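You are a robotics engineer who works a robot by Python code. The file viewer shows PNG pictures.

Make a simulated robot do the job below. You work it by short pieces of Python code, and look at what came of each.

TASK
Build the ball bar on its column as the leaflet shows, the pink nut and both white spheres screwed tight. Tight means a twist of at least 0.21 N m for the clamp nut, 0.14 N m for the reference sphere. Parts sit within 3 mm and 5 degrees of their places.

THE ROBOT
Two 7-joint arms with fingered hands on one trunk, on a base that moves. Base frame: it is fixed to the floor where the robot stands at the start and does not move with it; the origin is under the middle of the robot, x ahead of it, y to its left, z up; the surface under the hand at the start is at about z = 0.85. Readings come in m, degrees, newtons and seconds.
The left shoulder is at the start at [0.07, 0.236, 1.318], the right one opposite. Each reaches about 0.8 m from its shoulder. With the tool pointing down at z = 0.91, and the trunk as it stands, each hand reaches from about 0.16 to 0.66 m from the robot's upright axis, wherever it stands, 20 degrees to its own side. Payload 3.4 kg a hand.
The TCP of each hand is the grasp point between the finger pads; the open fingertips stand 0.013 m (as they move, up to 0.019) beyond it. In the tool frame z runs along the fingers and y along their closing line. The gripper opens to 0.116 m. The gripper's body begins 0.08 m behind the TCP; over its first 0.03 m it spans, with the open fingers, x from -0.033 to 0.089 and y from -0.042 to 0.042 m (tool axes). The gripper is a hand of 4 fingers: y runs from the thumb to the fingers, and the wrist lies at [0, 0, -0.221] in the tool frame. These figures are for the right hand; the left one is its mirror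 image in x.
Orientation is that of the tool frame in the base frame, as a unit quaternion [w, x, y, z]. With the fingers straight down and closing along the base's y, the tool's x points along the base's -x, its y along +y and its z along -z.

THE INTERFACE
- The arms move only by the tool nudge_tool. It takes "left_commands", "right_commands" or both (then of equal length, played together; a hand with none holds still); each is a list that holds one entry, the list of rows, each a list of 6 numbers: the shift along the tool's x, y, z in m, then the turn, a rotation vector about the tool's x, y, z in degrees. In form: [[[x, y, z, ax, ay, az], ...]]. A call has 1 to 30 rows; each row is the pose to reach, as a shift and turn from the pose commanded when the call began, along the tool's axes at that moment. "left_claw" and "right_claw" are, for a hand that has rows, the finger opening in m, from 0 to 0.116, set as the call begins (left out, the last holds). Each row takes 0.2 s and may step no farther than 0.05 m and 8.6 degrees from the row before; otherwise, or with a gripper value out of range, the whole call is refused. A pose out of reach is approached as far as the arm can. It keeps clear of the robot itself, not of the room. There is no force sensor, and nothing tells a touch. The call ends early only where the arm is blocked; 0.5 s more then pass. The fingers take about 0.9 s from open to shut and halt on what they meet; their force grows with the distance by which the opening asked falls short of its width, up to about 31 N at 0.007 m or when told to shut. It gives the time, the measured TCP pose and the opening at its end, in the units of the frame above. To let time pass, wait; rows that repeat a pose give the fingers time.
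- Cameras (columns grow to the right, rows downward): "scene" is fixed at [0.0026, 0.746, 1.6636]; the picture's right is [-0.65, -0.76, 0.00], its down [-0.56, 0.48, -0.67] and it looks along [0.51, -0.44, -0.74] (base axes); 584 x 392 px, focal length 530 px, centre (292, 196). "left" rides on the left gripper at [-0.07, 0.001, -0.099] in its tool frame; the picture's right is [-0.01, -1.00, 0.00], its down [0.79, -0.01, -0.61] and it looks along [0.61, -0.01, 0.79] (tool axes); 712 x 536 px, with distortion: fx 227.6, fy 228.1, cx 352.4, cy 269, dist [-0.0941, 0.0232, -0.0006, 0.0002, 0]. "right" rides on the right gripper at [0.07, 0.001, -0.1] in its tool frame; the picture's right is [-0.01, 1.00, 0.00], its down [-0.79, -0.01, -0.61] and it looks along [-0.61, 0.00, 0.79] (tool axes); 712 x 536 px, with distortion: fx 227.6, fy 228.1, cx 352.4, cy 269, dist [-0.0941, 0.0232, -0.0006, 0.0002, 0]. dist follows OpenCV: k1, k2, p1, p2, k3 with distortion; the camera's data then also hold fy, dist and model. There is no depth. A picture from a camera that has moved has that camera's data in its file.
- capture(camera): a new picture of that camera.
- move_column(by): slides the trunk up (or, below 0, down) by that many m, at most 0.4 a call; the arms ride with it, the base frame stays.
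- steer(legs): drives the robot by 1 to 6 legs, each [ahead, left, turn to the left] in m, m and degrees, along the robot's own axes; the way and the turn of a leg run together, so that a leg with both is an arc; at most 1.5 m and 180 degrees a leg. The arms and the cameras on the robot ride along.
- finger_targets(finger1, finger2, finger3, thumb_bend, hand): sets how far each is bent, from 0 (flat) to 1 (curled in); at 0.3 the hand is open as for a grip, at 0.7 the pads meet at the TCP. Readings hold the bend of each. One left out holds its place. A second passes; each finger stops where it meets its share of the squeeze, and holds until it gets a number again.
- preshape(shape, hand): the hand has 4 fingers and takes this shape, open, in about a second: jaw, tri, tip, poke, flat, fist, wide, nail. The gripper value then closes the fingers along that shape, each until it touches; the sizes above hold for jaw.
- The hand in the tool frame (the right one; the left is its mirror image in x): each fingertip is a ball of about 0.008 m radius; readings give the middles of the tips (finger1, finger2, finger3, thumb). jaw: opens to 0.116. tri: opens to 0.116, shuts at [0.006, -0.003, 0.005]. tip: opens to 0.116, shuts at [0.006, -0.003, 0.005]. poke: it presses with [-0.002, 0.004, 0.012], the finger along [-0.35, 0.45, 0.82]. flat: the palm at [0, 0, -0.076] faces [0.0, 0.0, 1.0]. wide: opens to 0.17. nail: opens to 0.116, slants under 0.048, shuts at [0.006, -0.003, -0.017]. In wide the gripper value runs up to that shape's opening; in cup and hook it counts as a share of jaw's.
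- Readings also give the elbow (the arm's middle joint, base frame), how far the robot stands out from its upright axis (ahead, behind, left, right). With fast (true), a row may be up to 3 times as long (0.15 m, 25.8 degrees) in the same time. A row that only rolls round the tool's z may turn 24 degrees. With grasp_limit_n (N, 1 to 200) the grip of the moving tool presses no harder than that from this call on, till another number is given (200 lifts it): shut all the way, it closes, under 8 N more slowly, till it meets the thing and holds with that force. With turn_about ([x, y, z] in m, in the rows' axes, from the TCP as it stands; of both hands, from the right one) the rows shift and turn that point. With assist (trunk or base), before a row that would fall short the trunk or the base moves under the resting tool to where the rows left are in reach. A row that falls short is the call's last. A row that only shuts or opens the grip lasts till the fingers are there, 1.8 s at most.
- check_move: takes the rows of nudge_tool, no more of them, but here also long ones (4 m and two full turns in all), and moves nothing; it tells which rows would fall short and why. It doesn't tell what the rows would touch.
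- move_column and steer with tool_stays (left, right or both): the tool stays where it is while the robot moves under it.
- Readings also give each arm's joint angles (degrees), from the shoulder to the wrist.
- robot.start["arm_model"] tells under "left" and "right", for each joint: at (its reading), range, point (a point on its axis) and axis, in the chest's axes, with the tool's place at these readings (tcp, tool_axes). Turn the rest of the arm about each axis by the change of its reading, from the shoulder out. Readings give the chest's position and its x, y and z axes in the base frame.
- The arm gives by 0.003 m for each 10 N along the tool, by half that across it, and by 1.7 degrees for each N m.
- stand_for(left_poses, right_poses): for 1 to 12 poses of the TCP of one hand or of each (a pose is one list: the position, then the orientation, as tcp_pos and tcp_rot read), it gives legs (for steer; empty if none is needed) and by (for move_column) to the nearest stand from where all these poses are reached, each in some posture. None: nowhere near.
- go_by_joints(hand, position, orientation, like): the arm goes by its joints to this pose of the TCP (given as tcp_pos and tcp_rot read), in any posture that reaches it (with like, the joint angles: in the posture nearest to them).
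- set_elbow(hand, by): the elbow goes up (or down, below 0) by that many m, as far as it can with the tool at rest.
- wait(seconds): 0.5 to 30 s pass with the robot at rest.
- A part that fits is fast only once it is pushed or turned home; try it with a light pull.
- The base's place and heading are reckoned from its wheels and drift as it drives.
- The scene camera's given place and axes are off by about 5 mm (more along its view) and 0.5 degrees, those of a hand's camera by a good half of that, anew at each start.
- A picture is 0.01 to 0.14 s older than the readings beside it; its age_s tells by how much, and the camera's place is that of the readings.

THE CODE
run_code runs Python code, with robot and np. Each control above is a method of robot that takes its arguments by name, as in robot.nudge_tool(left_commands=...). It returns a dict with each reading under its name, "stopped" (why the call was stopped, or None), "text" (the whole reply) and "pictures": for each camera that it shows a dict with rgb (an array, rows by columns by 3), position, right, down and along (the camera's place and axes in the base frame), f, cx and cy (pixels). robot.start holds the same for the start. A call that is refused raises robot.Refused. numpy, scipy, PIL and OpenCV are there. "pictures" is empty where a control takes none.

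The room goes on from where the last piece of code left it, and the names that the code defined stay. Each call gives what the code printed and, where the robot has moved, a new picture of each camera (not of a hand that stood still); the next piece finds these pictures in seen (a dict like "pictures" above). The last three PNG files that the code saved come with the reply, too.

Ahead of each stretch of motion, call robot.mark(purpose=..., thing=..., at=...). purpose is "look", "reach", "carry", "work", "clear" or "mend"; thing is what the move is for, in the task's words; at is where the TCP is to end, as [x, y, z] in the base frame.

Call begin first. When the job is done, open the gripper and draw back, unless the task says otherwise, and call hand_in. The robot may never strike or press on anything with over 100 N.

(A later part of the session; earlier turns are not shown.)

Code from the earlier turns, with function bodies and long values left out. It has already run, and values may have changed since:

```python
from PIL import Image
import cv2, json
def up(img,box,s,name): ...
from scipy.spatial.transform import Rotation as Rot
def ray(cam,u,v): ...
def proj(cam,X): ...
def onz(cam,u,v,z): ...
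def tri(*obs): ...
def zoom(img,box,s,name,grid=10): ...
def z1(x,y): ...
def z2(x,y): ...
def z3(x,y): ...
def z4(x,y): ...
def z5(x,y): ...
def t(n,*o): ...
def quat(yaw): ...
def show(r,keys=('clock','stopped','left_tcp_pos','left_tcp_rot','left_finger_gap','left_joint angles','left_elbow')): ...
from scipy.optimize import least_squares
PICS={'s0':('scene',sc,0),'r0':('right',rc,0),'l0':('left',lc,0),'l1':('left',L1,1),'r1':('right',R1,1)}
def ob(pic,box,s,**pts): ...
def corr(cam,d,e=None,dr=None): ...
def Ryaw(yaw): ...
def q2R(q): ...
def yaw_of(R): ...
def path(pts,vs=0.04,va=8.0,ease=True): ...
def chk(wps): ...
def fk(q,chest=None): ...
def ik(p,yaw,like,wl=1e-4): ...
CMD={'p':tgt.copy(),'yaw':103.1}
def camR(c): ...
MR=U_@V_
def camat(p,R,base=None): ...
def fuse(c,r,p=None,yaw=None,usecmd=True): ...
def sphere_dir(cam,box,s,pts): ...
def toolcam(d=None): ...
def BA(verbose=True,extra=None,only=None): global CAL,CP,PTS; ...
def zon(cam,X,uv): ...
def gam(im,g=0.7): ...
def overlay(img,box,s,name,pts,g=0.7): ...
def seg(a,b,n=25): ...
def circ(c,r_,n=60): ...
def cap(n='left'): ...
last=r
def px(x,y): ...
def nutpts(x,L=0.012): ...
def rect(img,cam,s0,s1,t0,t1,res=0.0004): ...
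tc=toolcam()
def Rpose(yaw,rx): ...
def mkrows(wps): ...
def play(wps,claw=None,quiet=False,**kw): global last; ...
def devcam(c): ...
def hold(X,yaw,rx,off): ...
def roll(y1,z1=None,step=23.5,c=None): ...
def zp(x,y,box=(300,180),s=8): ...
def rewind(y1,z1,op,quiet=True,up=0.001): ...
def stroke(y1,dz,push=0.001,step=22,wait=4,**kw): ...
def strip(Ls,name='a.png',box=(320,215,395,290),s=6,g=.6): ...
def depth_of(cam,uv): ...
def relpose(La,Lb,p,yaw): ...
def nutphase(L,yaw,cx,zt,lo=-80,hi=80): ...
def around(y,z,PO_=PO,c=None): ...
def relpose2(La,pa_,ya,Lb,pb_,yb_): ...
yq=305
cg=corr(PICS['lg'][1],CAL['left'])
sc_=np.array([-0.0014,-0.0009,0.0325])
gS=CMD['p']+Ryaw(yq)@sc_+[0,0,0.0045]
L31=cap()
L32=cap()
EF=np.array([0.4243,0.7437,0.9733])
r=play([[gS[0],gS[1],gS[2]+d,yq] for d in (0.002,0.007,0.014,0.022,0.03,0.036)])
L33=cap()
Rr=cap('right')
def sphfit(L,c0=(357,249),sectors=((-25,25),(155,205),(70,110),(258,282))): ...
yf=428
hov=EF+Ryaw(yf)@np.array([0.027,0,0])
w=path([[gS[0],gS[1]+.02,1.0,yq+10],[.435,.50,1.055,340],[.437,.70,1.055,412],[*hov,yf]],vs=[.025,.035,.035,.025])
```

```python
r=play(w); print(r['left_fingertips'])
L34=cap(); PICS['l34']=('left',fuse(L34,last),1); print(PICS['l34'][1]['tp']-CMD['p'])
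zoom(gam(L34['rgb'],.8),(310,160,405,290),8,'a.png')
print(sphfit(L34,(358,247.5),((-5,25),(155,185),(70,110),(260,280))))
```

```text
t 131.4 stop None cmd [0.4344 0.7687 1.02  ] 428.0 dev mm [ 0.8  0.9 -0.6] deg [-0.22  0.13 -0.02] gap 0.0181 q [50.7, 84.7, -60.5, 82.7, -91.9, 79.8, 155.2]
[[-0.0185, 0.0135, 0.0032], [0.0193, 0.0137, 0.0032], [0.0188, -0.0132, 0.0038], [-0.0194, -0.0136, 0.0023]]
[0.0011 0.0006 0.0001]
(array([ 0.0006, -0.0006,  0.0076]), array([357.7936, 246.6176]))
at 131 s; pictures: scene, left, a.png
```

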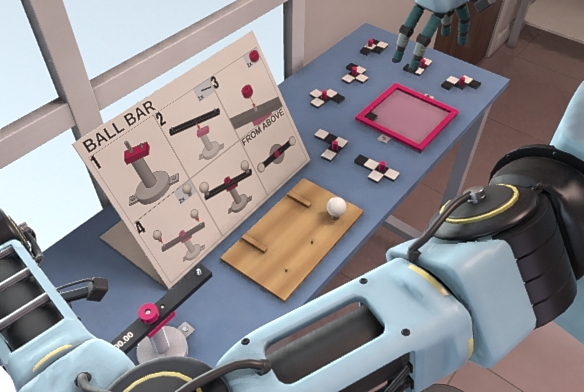

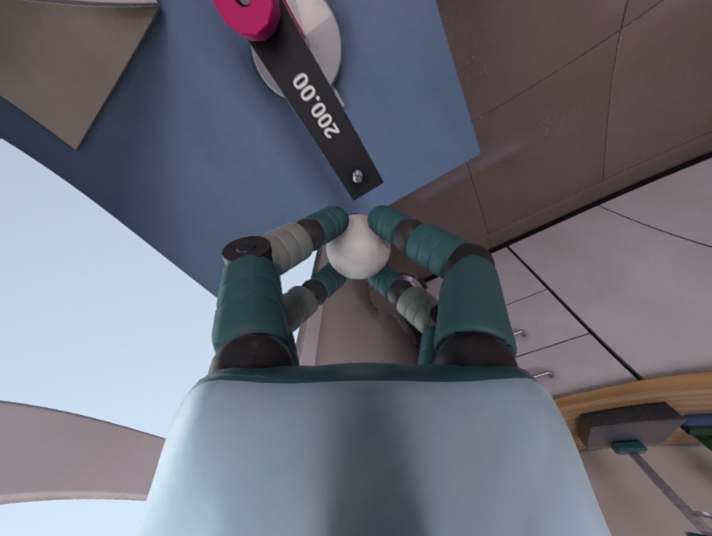

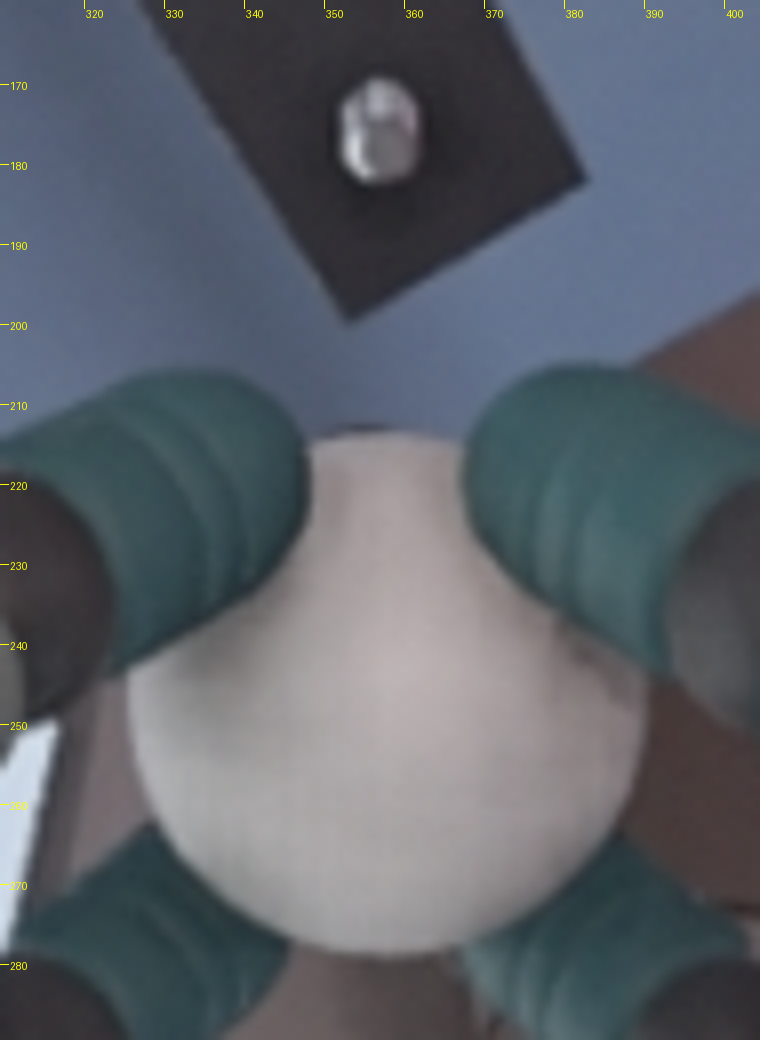

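```python
b0=onz(tc,353.8,215.7,0.0373); b1=onz(tc,354.8,212.4,0.039); SB=np.array([0.0013,0.0013,0.0373])+(b1-b0); print('stem base',SB,b0)
e_t=onz(tc,*zp(383,153,(310,160)),0.0468); print('stud in tool',e_t, 'world',PICS['l34'][1]['tp']+Ryaw(yf)@e_t)
P34=CMD['p'].copy()
off=np.array([0.0008,0.0003,0])   # usual offset of the true from the commanded pose here
tg=PICS['l34'][1]['tp']+Ryaw(yf)@(e_t-SB)-off; print(tg)
r=play(path([[tg[0],tg[1],tg[2]+0.005,yf],[tg[0],tg[1],tg[2]+0.002,yf]],vs=[0.012,0.003]))
L35=cap()
def relpose3(La,Lb,dp,yaw,pa_):
    """tool shift from La to Lb (tool axes, mm), from features on the bar only"""
    ca=corr(camat(pa_,Ryaw(yaw)),CAL['left']); cb=corr(camat(pa_+dp,Ryaw(yaw)),CAL['left'])
    return ca,cb
def barview(L,p_,yaw,z=0.9608,a=(0.03,0.125),b=(-0.02,0.02),res=0.0002):
    cam=corr(camat(p_,Ryaw(yaw)),CAL['left']); aa,bb=np.meshgrid(np.arange(*a,res),np.arange(*b,res))
    X=np.array([0.443,0.645,z])+aa.reshape(-1,1)*np.array([-0.183,0.983,0])+bb.reshape(-1,1)*np.array([0.983,0.183,0])
    uv=proj(cam,X).astype(np.float32); return cv2.remap(L['rgb'],uv[:,0].reshape(aa.shape),uv[:,1].reshape(aa.shape),cv2.INTER_CUBIC)
va=barview(L34,P34,yf); vb=barview(L35,CMD['p'],yf)
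Image.fromarray(cv2.resize(gam(np.vstack([va,vb])),None,fx=2,fy=2)).save('a.png')
ga=cv2.cvtColor(va,cv2.COLOR_RGB2GRAY).astype(np.float32); gb=cv2.cvtColor(vb,cv2.COLOR_RGB2GRAY).astype(np.float32)
def match(ga,gb,box,m=20):
    x0,y0_,x1,y1=box; res=cv2.matchTemplate(gb[y0_-m:y1+m,x0-m:x1+m],ga[y0_:y1,x0:x1],cv2.TM_CCOEFF_NORMED); j,i=np.unravel_index(res.argmax(),res.shape)
    return (i-m)*.2,(j-m)*.2,round(float(res.max()),3)
print('label shift mm (along, across)',match(ga,gb,(30,55,230,145)))
print(sphfit(L35,(358,246.5),((-5,25),(155,185),(70,110),(260,280))),fuse(L35,last)['tp']-CMD['p'])
```

```text
stem base [-0.0004  0.0006  0.039 ] [-0.0056  0.0017  0.0373]
stud in tool [-0.0278 -0.0004  0.0468] world [0.4246 0.7437 0.9733]
[0.4234 0.7439 1.0123]
t 133.0 stop None cmd [0.4234 0.7439 1.0143] 428.0 dev mm [ 1.5 -0.   0.2] deg [-0.22  0.13  0.14] gap 0.0181 q [48.8, 87.7, -61.5, 90.6, -91.5, 77.2, 160.5]
label shift mm (along, across) (np.float64(1.0), np.float64(0.8), 0.994)
(array([ 0.0006, -0.0005,  0.0078]), array([357.5963, 246.3752])) [ 0.0011  0.0002 -0.0002]
at 133 s; pictures: scene, left, a.png
```

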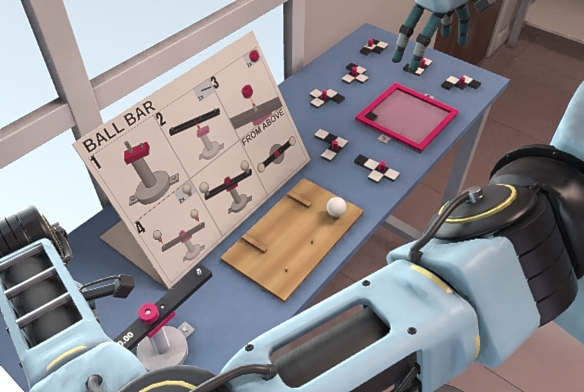

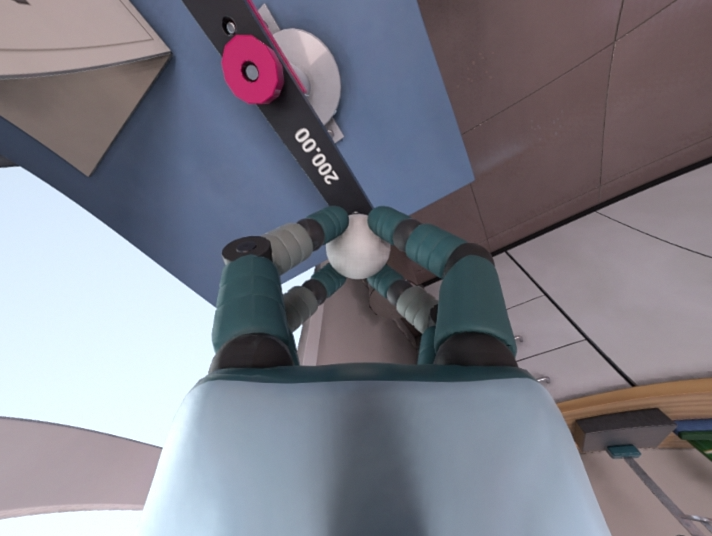

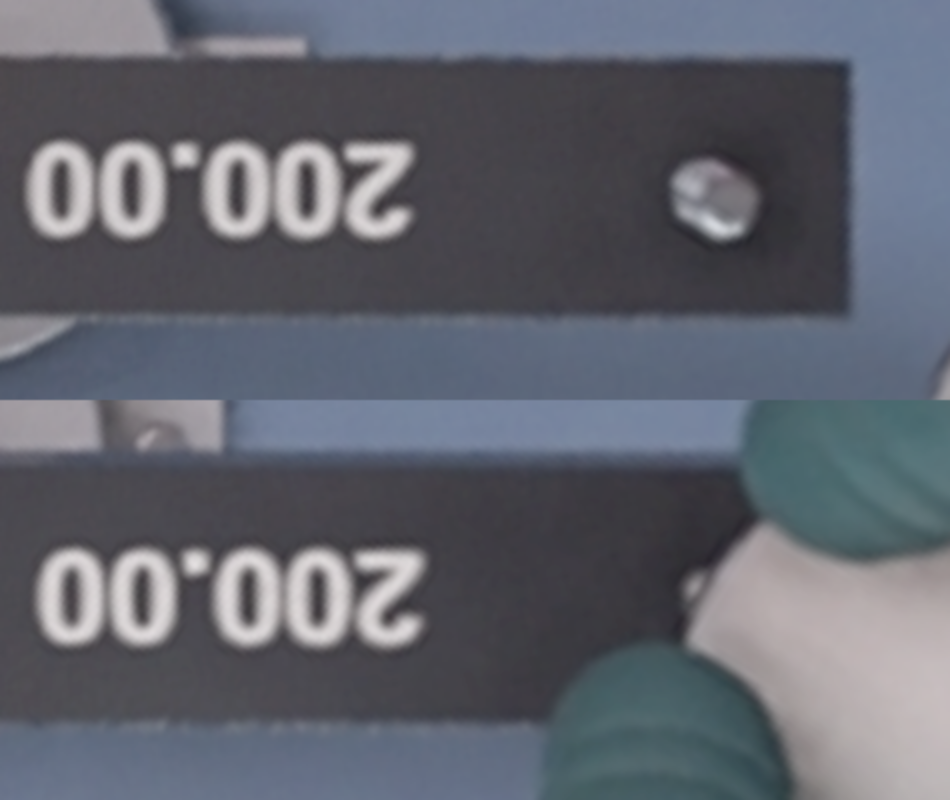

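```python
cf=CMD['p'][:2]+[0.0002,0.0006]
r=play([[*cf,z,yf] for z in (1.0138,1.0125,1.011,1.0095,1.008,1.007)])
L36=cap(); print(devcam(L36),r['left_fingertips'],sphfit(L36,(358,246.5),((-5,25),(155,185),(70,110),(260,280))))
strip([L35,L36],box=(310,190,405,290),s=5,g=.8)
```

```text
t 135.8 stop None cmd [0.4236 0.7445 1.007 ] 428.0 dev mm [ 0.6 -0.6  0.7] deg [-0.38  0.16 -0.02] gap 0.017 q [48.2, 87.3, -61.8, 89.8, -91.6, 76.2, 160.2]
[2.  0.2 0.6] [[-0.0188, 0.0118, 0.0031], [0.0193, 0.0137, 0.0032], [0.018, -0.0127, 0.0025], [-0.019, -0.0118, 0.0029]] (array([ 0.0004, -0.0004,  0.0082]), array([357.3979, 245.7246]))
at 136 s; pictures: scene, left, a.png
```

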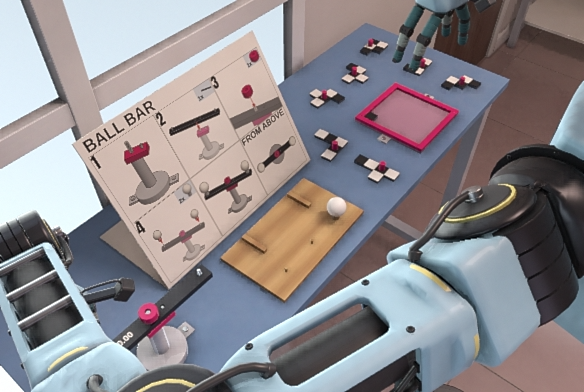

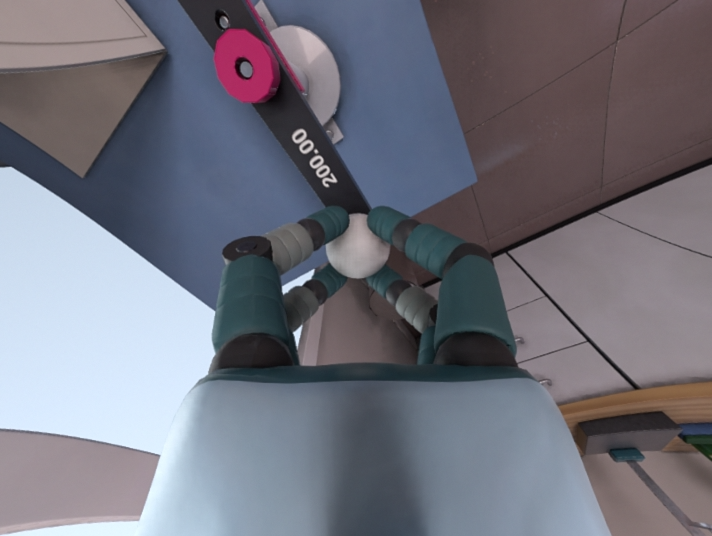

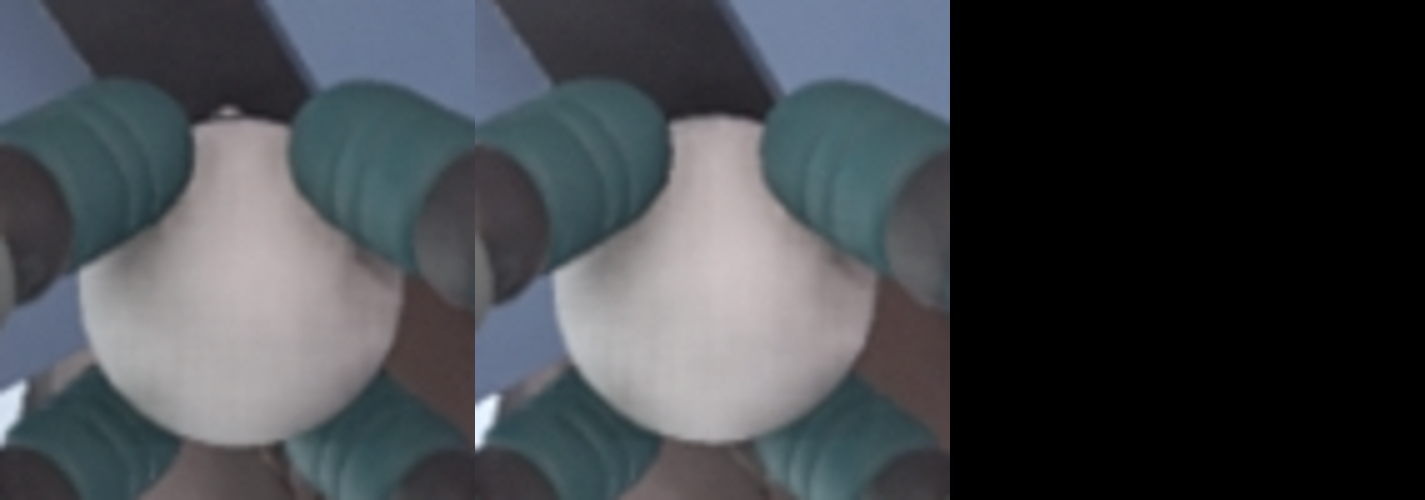

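```python
r=play([[*cf,z,yf] for z in (1.0055,1.004,1.003)])
L37=cap(); print(devcam(L37),r['left_fingertips'],sphfit(L37,(358,246.5),((-5,25),(155,185),(70,110),(260,280))))
print(relpose2(L35,CMD['p']*[1,1,0]+[-0.0002,-0.0006,1.0143],yf,L37,CMD['p'],yf),relpose2(L35,CMD['p']*[1,1,0]+[-0.0002,-0.0006,1.0143],yf,L36,CMD['p']+[0,0,.004],yf))
strip([L35,L36,L37],box=(310,190,405,290),s=5,g=.8)
```

```text
t 137.0 stop None cmd [0.4236 0.7445 1.003 ] 428.0 dev mm [ 1.4 -1.2  1.7] deg [-0.25 -0.03 -0.02] gap 0.0178 q [48.0, 87.1, -61.9, 89.6, -91.7, 75.9, 160.1]
[ 2.9 -0.1  2.3] [[-0.0193, 0.0129, 0.0034], [0.0193, 0.0137, 0.0032], [0.0191, -0.0113, 0.003], [-0.0188, -0.0121, 0.0017]] (array([0.0003, 0.0004, 0.0084]), array([355.9491, 245.4576]))
(array([-0.251,  0.386, -2.277, -0.19 , -0.016, -0.005]), 125, 0.357) (array([-0.151, -0.506,  0.555, -0.15 , -0.072, -0.013]), 113, 0.341)
at 137 s; pictures: scene, a.png
```

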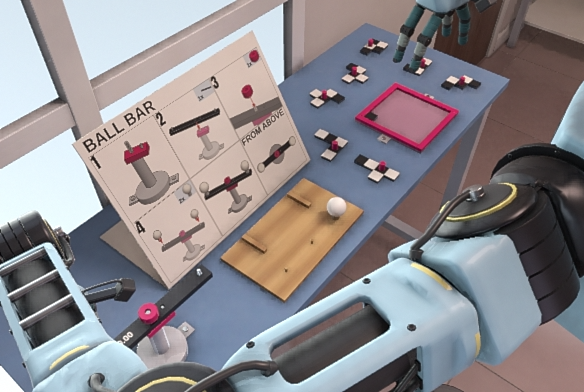

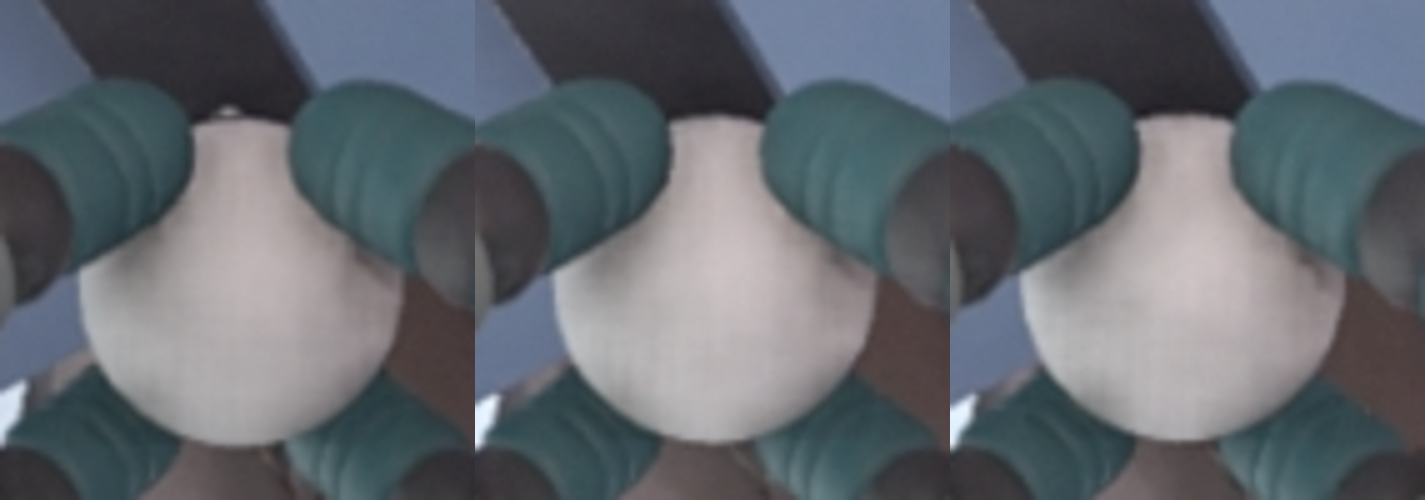

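```python
CF=np.array([0.4243,0.7434])
robot.mark(purpose='work',thing='white reference sphere',at=[float(CF[0]),float(CF[1]),1.0])
w=roll(104,1.0022,step=18); w[:,:2]=cf+(CF-cf)*np.minimum(1,np.arange(1,len(w)+1)/4)[:,None]
r=play(w)
L38=cap(); print(devcam(L38),r['left_fingertips'],sphfit(L38,(357,246),((-5,25),(155,185),(70,110),(260,280))))
rewind(430,1.001,0.036,quiet=False,up=0.0015)
L39=cap(); s_=sphfit(L39,(356,250)); print(devcam(L39),s_,fuse(L39,last)['tp']+Ryaw(430)@s_[0])
strip([L37,L38,L39],box=(310,190,405,290),s=5,g=.8)
```

```text
t 141.4 stop None cmd [0.4243 0.7434 1.0022] 104.0 dev mm [0.6 0.1 3.8] deg [-0.14 -0.18  0.38] gap 0.0178 q [41.3, 86.9, -54.9, 89.8, -92.3, 76.1, -163.2]
[1.8 0.6 2.6] [[-0.0193, 0.0129, 0.0034], [0.0188, 0.0132, 0.0031], [0.0192, -0.0132, 0.0029], [-0.0188, -0.0121, 0.0017]] (array([0.0001, 0.0001, 0.0082]), array([356.5094, 245.2677]))
t 146.1 stop None cmd [0.4243 0.7434 1.001 ] 430.0 dev mm [0.6 0.1 0.3] deg [-0.03 -0.16  0.05] gap 0.0358 q [34.9, 86.5, -48.6, 89.8, -92.8, 76.1, 162.5]
[0.7 1.1 0.1] (array([0.0005, 0.0013, 0.0049]), array([354.4772, 248.8811])) [0.4262 0.7439 0.9963]
at 146 s; pictures: scene, left, a.png
```

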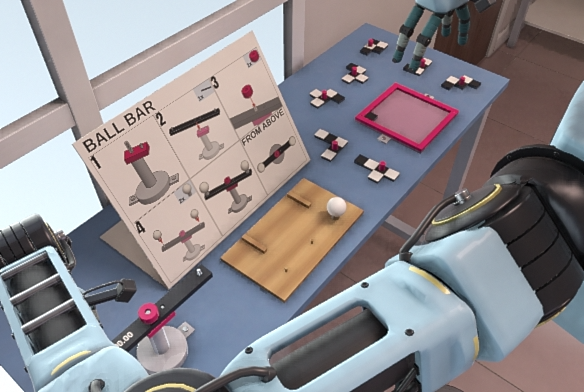

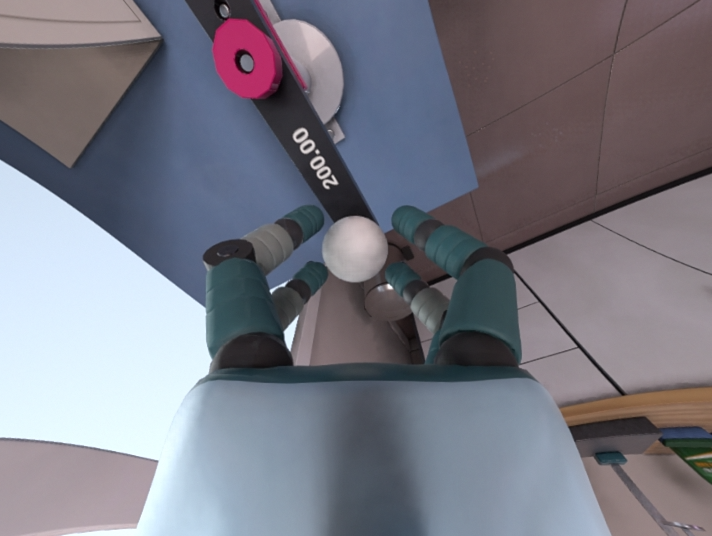

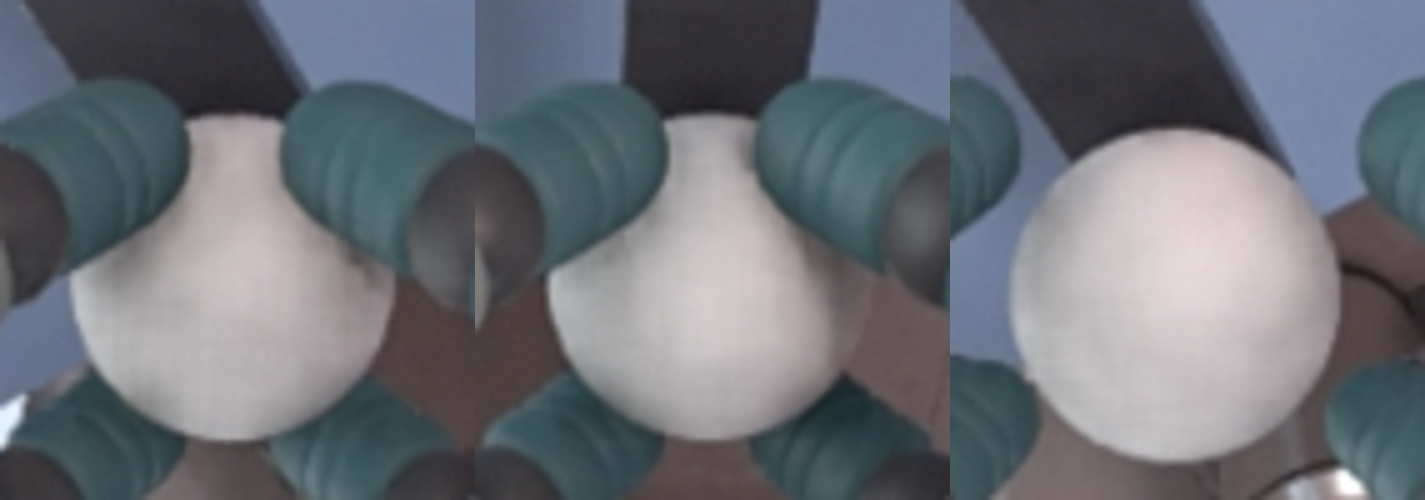

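```python
def stroke(y1,dz,op,push=0.001,step=22,wait=4,**kw):
    p=CMD['p'].copy(); y=CMD['yaw']
    pre=[[p[0],p[1],p[2]-push*k,y] for k in np.linspace(0,1,wait+1)[1:]**3]
    sv=CMD['p'].copy(); CMD['p']=np.array(pre[-1][:3]); w=roll(y1,p[2]-push-dz,step=step); CMD['p']=sv
    return play(np.vstack([pre,w]),claw=op,**kw)
HELD=((-5,25),(155,185),(70,110),(260,280))
def report(L,held,Lref=None,pref=None):
    s_=sphfit(L,(356,249),HELD) if held else sphfit(L,(356,249)); f_=fuse(L,last,usecmd=not held)
    print('  cam dev',devcam(L),'sphere tool',s_[0],s_[1],'world',f_['tp']+f_['tR']@s_[0],'tips y',[t[1] for t in last['left_fingertips']])
    if Lref is not None: print('  vs ref',relpose(Lref,L,pref,CMD['yaw']))
stroke(104,0.001,0.017,push=0.0012); L40=cap(); report(L40,True)
rewind(430,1.001,0.036,quiet=False); L41=cap(); report(L41,False,L39,CMD['p'])
strip([L39,L40,L41],box=(310,190,405,290),s=5,g=.8)
```

```text
t 151.3 stop None cmd [0.4243 0.7434 0.9988] 104.0 dev mm [ 1.8 -0.2  2.4] deg [ 0.02 -0.16  0.06] gap 0.0206 q [31.7, 86.0, -45.1, 89.5, -93.5, 76.3, -163.7]
  cam dev [3.2 1.2 1.4] sphere tool [ 0.0002 -0.0004  0.0045] [357.449  248.7536] world [0.4264 0.744  0.9962] tips y [0.0135, 0.0145, -0.0152, -0.0134]
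t 156.0 stop None cmd [0.4243 0.7434 1.001 ] 430.0 dev mm [-0.4  0.6 -0.5] deg [-0.19 -0.13  0.05] gap 0.037 q [27.5, 85.7, -40.5, 89.5, -93.7, 76.9, 162.2]
  cam dev [ 1.6  1.4 -0. ] sphere tool [-0.0003  0.0007  0.0051] [355.6248 247.4879] world [0.4252 0.7436 0.9957] tips y [0.026, 0.0264, -0.0264, -0.0258]
  vs ref (array([ 0.803,  0.661,  0.737,  0.017, -0.001,  0.063]), 56, 0.08)
at 156 s; pictures: scene, a.png
```

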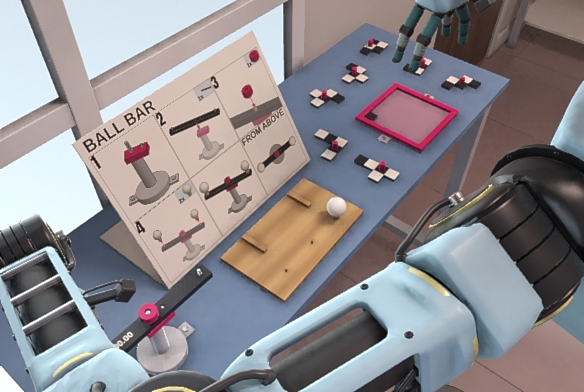

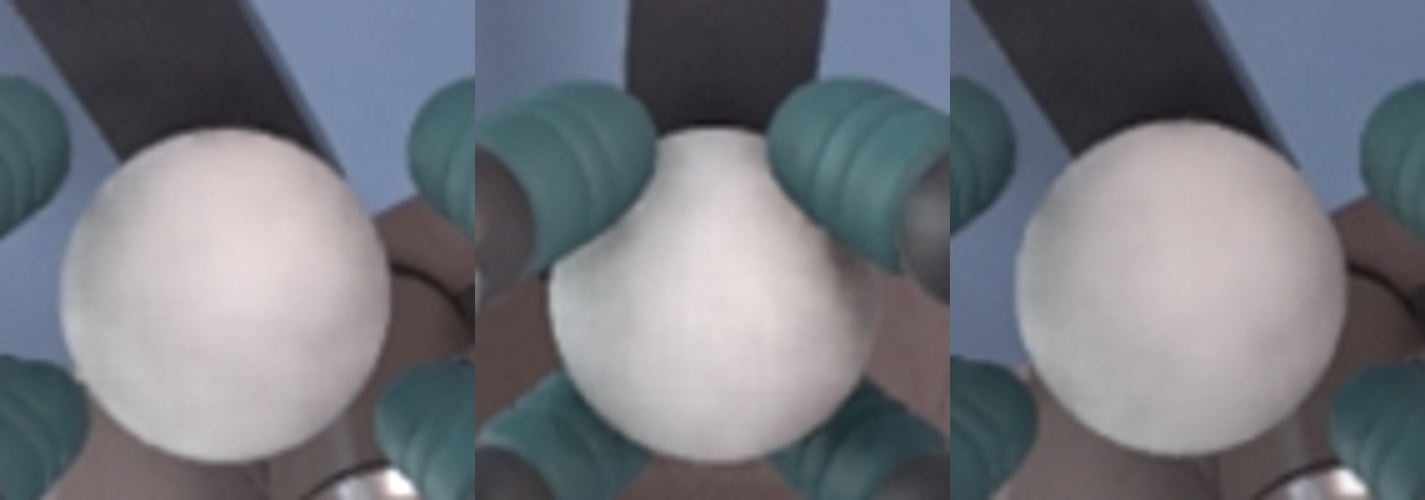

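```python
CF=np.array([0.4246,0.7434]); 
stroke(104,0.001,0.017,push=0.0008); L42=cap(); report(L42,True,L40,CMD['p'])
strip([L40,L42],box=(310,190,405,290),s=5,g=.8)
```

```text
t 161.2 stop None cmd [0.4243 0.7434 0.9992] 104.0 dev mm [0.7 1.5 1. ] deg [-0.3  -0.2  -0.19] gap 0.0199 q [26.3, 85.6, -39.3, 89.4, -93.6, 76.9, -164.1]
  cam dev [ 3.   0.8 -0.1] sphere tool [-0.0001  0.0003  0.0048] [356.2286 248.0284] world [0.4265 0.7445 0.9948] tips y [0.0149, 0.015, -0.0146, -0.014]
  vs ref (array([ 0.263, -0.803,  0.59 ,  0.21 , -0.242,  0.086]), 49, 0.074)
at 161 s; pictures: scene, left, a.png
```

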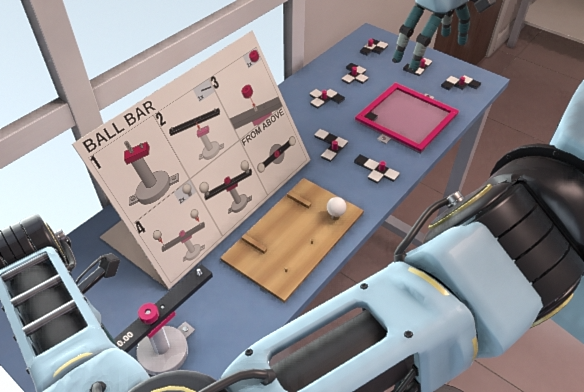

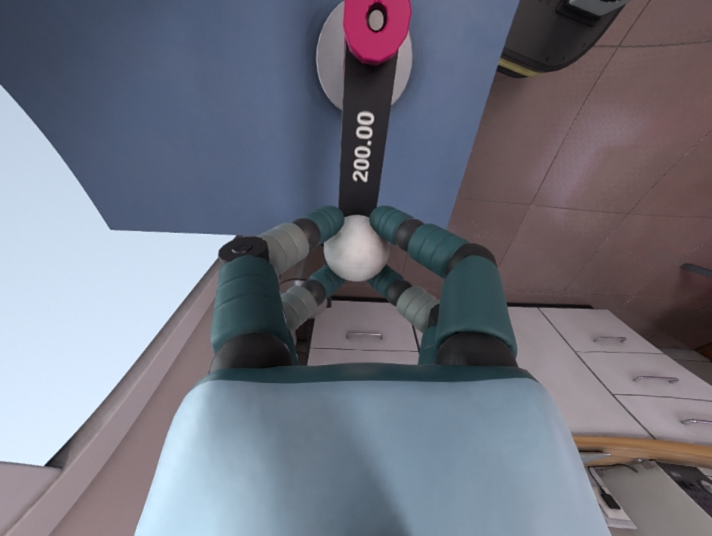

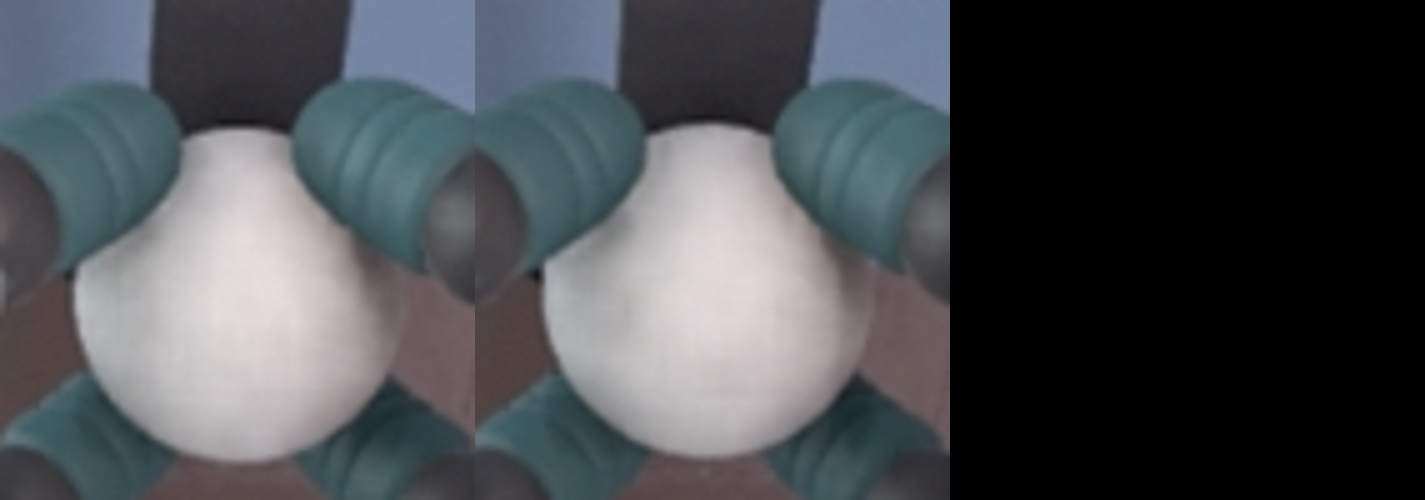

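```python
rewind(430,0.9995,0.036,quiet=False); L43=cap(); report(L43,False,L39,CMD['p'])
stroke(104,0.001,0.017,push=0.0008); L44=cap(); report(L44,True,L42,CMD['p'])
strip([L43,L44],box=(310,190,405,290),s=5,g=.8)
```

```text
t 165.9 stop None cmd [0.4243 0.7434 0.9995] 430.0 dev mm [0.6 1.4 0.2] deg [0.09 0.07 0.21] gap 0.0366 q [26.4, 85.2, -39.5, 89.4, -94.4, 76.9, 162.6]
  cam dev [ 1.1 -0.5 -0.5] sphere tool [0.0004 0.0005 0.0045] [355.8776 249.1298] world [0.4255 0.7439 0.9949] tips y [0.0253, 0.0259, -0.0263, -0.0255]
  vs ref (array([ 0.013,  0.844,  2.145,  0.222,  0.077, -0.036]), 56, 0.088)
t 171.1 stop None cmd [0.4243 0.7434 0.9977] 104.0 dev mm [1.2 1.3 0.2] deg [-0.32 -0.04 -0.19] gap 0.0203 q [25.8, 85.2, -39.0, 89.2, -94.0, 76.5, -164.2]
  cam dev [2.3 0.1 0.1] sphere tool [ 0.0002 -0.0002  0.0041] [357.1449 249.1042] world [0.4258 0.7441 0.9937] tips y [0.0156, 0.0138, -0.0154, -0.0135]
  vs ref (array([-0.077,  0.657,  2.063, -0.012,  0.027,  0.12 ]), 54, 0.098)
at 171 s; pictures: scene, a.png
```

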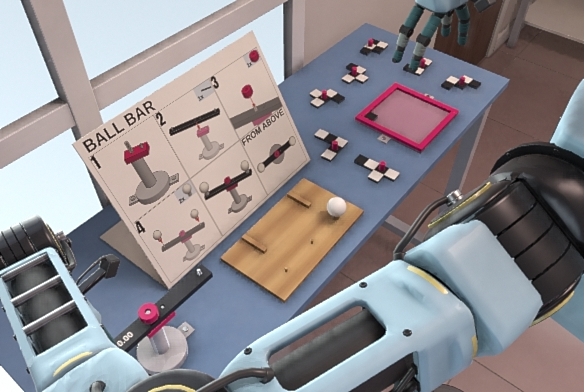

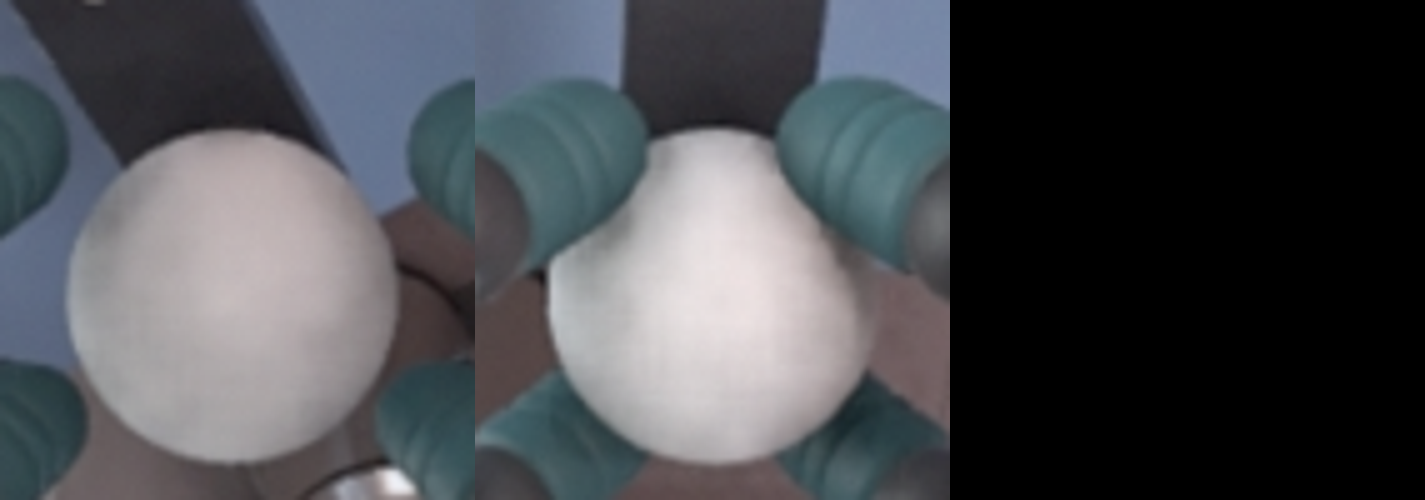

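```python
rewind(430,0.9985,0.036,quiet=False); L45=cap(); report(L45,False,L43,CMD['p'])
stroke(104,0.001,0.0205,push=0.0005); L46=cap(); report(L46,True,L44,CMD['p'])
strip([L45,L46],box=(310,190,405,290),s=5,g=.8)
```

```text
t 175.8 stop None cmd [0.4243 0.7434 0.9985] 430.0 dev mm [-0.1  1.   0.4] deg [0.12 0.23 0.05] gap 0.0352 q [22.7, 84.6, -35.3, 89.3, -95.0, 77.5, 162.4]
  cam dev [ 1.  -0.4  0.8] sphere tool [0.0006 0.001  0.0042] [355.1262 249.6116] world [0.4257 0.7438 0.9947] tips y [0.0259, 0.0255, -0.0265, -0.0263]
  vs ref (array([-0.118, -0.461,  1.251,  0.173, -0.066,  0.113]), 57, 0.05)
t 180.8 stop None cmd [0.4243 0.7434 0.997 ] 104.0 dev mm [ 1.1  0.9 -1.3] deg [0.07 0.09 0.06] gap 0.0209 q [23.3, 84.8, -36.5, 89.3, -94.9, 76.9, -163.5]
  cam dev [1.1 2.4 0.2] sphere tool [-0.0009  0.0008  0.0025] [355.4957 249.1272] world [0.4264 0.7444 0.994 ] tips y [0.0192, 0.0177, -0.018, -0.0191]
  vs ref (array([ 0.806, -1.   ,  1.879,  0.109,  0.373, -0.356]), 53, 0.091)
at 181 s; pictures: scene, a.png
```

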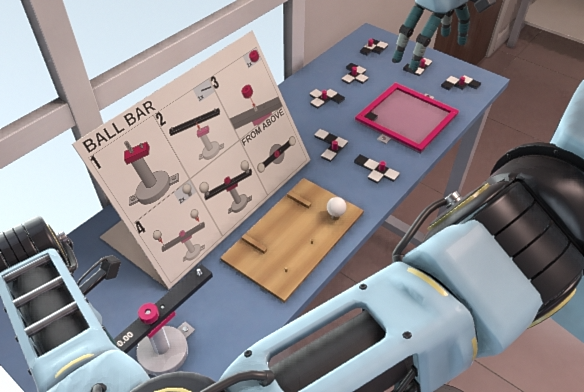

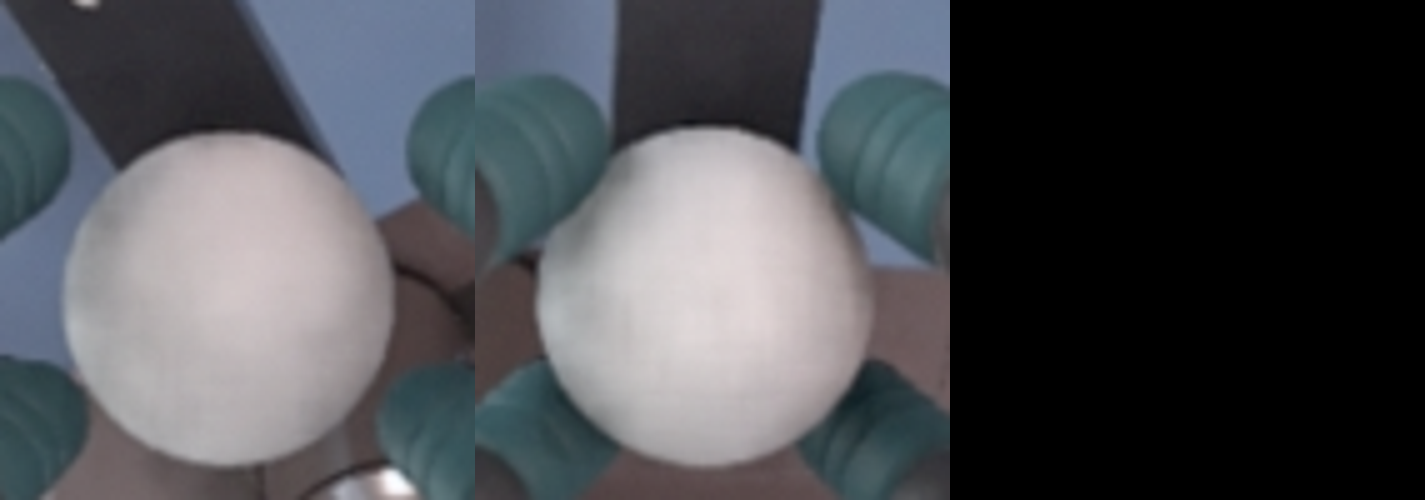

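```python
rewind(400,0.9985,0.036,quiet=False); L47=cap(); report(L47,False); P47=CMD['p'].copy()
play([[*P47,400]],claw=0.016,quiet=True)
r=play([[*P47,y] for y in (397,391,383,375,367,362,360)]); L48=cap(); report(L48,True)
print(relpose2(L47,P47,400,L48,P47,360),np.degrees(Rot.from_matrix(camR(L48)@MR.T@Ryaw(360).T).as_rotvec()))
strip([L47,L48],box=(310,190,405,290),s=5,g=.8)
```

```text
t 185.2 stop None cmd [0.4243 0.7434 0.9985] 400.0 dev mm [ 1.   0.2 -0.7] deg [ 0.07  0.15 -0.12] gap 0.0347 q [21.0, 84.3, -33.3, 89.2, -95.4, 77.8, 132.2]
  cam dev [ 1.4  0.3 -0.1] sphere tool [0.0007 0.0008 0.005 ] [355.3261 249.1284] world [0.4262 0.7434 0.9933] tips y [0.0259, 0.0263, -0.0262, -0.0261]
t 188.7 stop None cmd [0.4243 0.7434 0.9985] 360.0 dev mm [ 1.3 -0.2  0.1] deg [0.   0.11 0.8 ] gap 0.0182 q [20.9, 84.6, -33.5, 89.5, -95.0, 77.3, 93.3]
  cam dev [ 3.8 -0.9 -0.2] sphere tool [-0.0001 -0.0007  0.005 ] [357.9806 247.9602] world [0.4267 0.7435 0.9934] tips y [0.0151, 0.0128, -0.015, -0.0104]
(array([ 0.62 ,  3.356,  2.273,  0.761,  0.543, -1.488]), 2, 0.0) [0.0664 0.0151 0.8135]
at 189 s; pictures: scene, left, a.png
```

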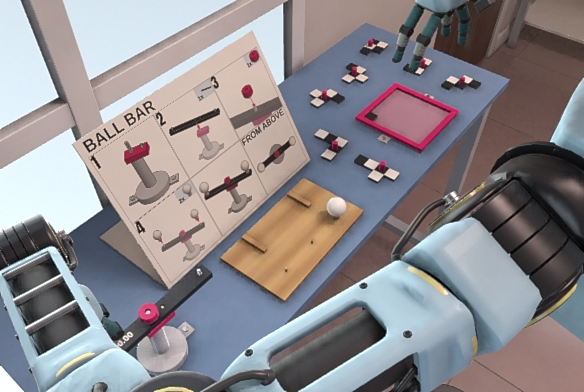

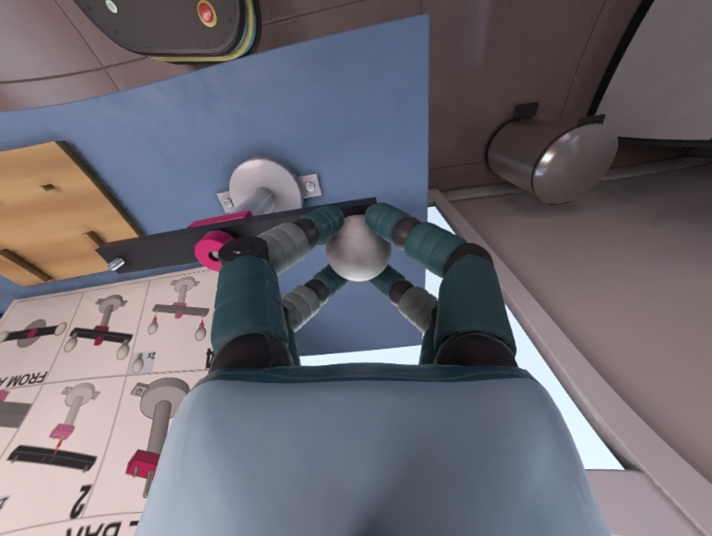

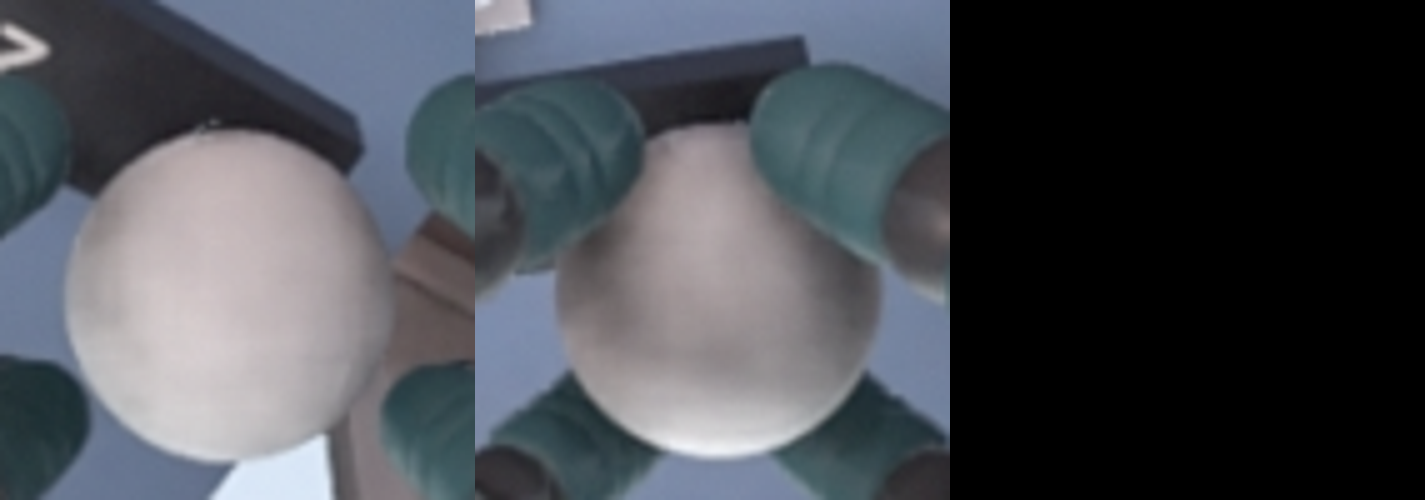

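```python
robot.mark(purpose='clear',thing='white reference sphere',at=[float(P47[0]),float(P47[1]),1.06])
r=play([[*P47,360]]*2,claw=0.042); L49=cap(); report(L49,False)
print('loaded vs free',relpose(L49,L48,P47,360))
SR=PTS['sR']; yq=325
w=path([[P47[0],P47[1],1.045,360],[.428,.66,1.06,356],[.455,.36,1.02,335],[SR[0],SR[1]+.015,.965,yq],[SR[0],SR[1],.94,yq],[SR[0],SR[1],0.922,yq]],vs=[.025,.04,.045,.04,.025,.015]); print(len(w)); chk(w)
```

```text
t 189.8 stop None cmd [0.4243 0.7434 0.9985] 360.0 dev mm [-0.8 -0.8 -0.2] deg [0.11 0.11 0.  ] gap 0.0432 q [20.9, 84.6, -33.5, 89.4, -95.1, 77.4, 92.3]
  cam dev [ 2.2 -0.9 -0.8] sphere tool [ 0.0015 -0.      0.0048] [356.807  250.4207] world [0.4262 0.7429 0.9934] tips y [0.0289, 0.0298, -0.0291, -0.0297]
loaded vs free (array([ 1.541,  0.724, -0.22 , -0.045,  0.12 , -0.885]), 124, 0.098)
18
every row is in reach
left fingertips at the last pose, as now bent (base frame): [[0.436, 0.227, 0.918], [0.466, 0.204, 0.918], [0.5, 0.252, 0.917], [0.47, 0.274, 0.917]]
at 190 s; pictures: scene, left
```

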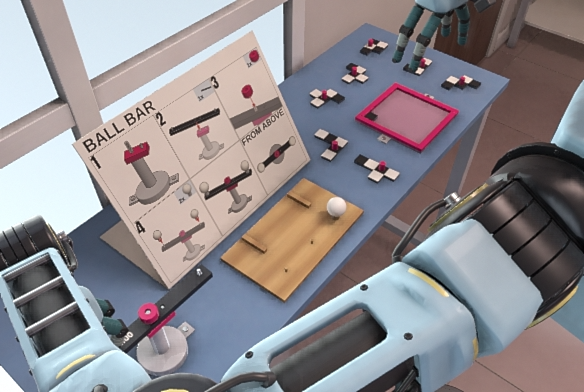

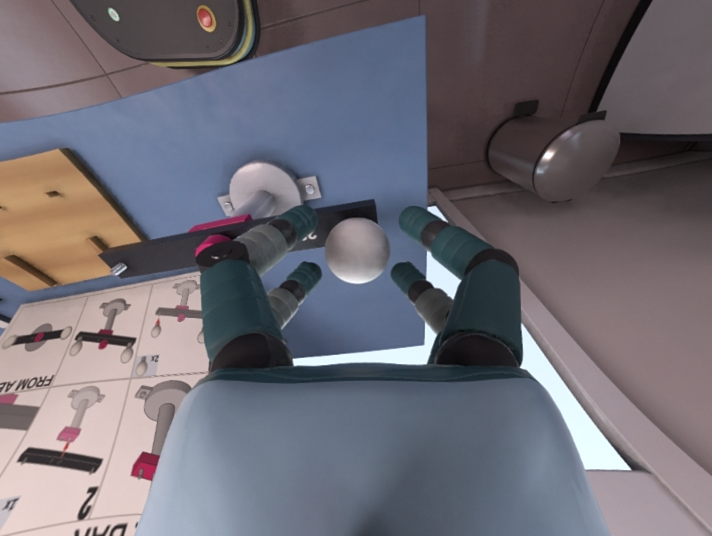

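```python
robot.mark(purpose='reach',thing='second white reference sphere',at=[float(SR[0]),float(SR[1]),float(SR[2]+.003)])
r=play(w); L50=cap(); f50=fuse(L50,last); print(f50['tp']-CMD['p'],last['left_elbow'])
zoom(gam(L50['rgb'],.9),(290,165,425,300),7,'a.png')
```

```text
t 194.6 stop None cmd [0.4676 0.2393 0.922 ] 325.0 dev mm [0.5 0.3 0.3] deg [ 0.22 -0.07 -0.02] gap 0.0423 q [50.5, 14.7, -71.6, 84.0, -128.6, 91.4, 117.3]
[0.0011 0.0002 0.0001] [0.3014, 0.5, 1.1544]
at 195 s; pictures: scene, left, a.png
```

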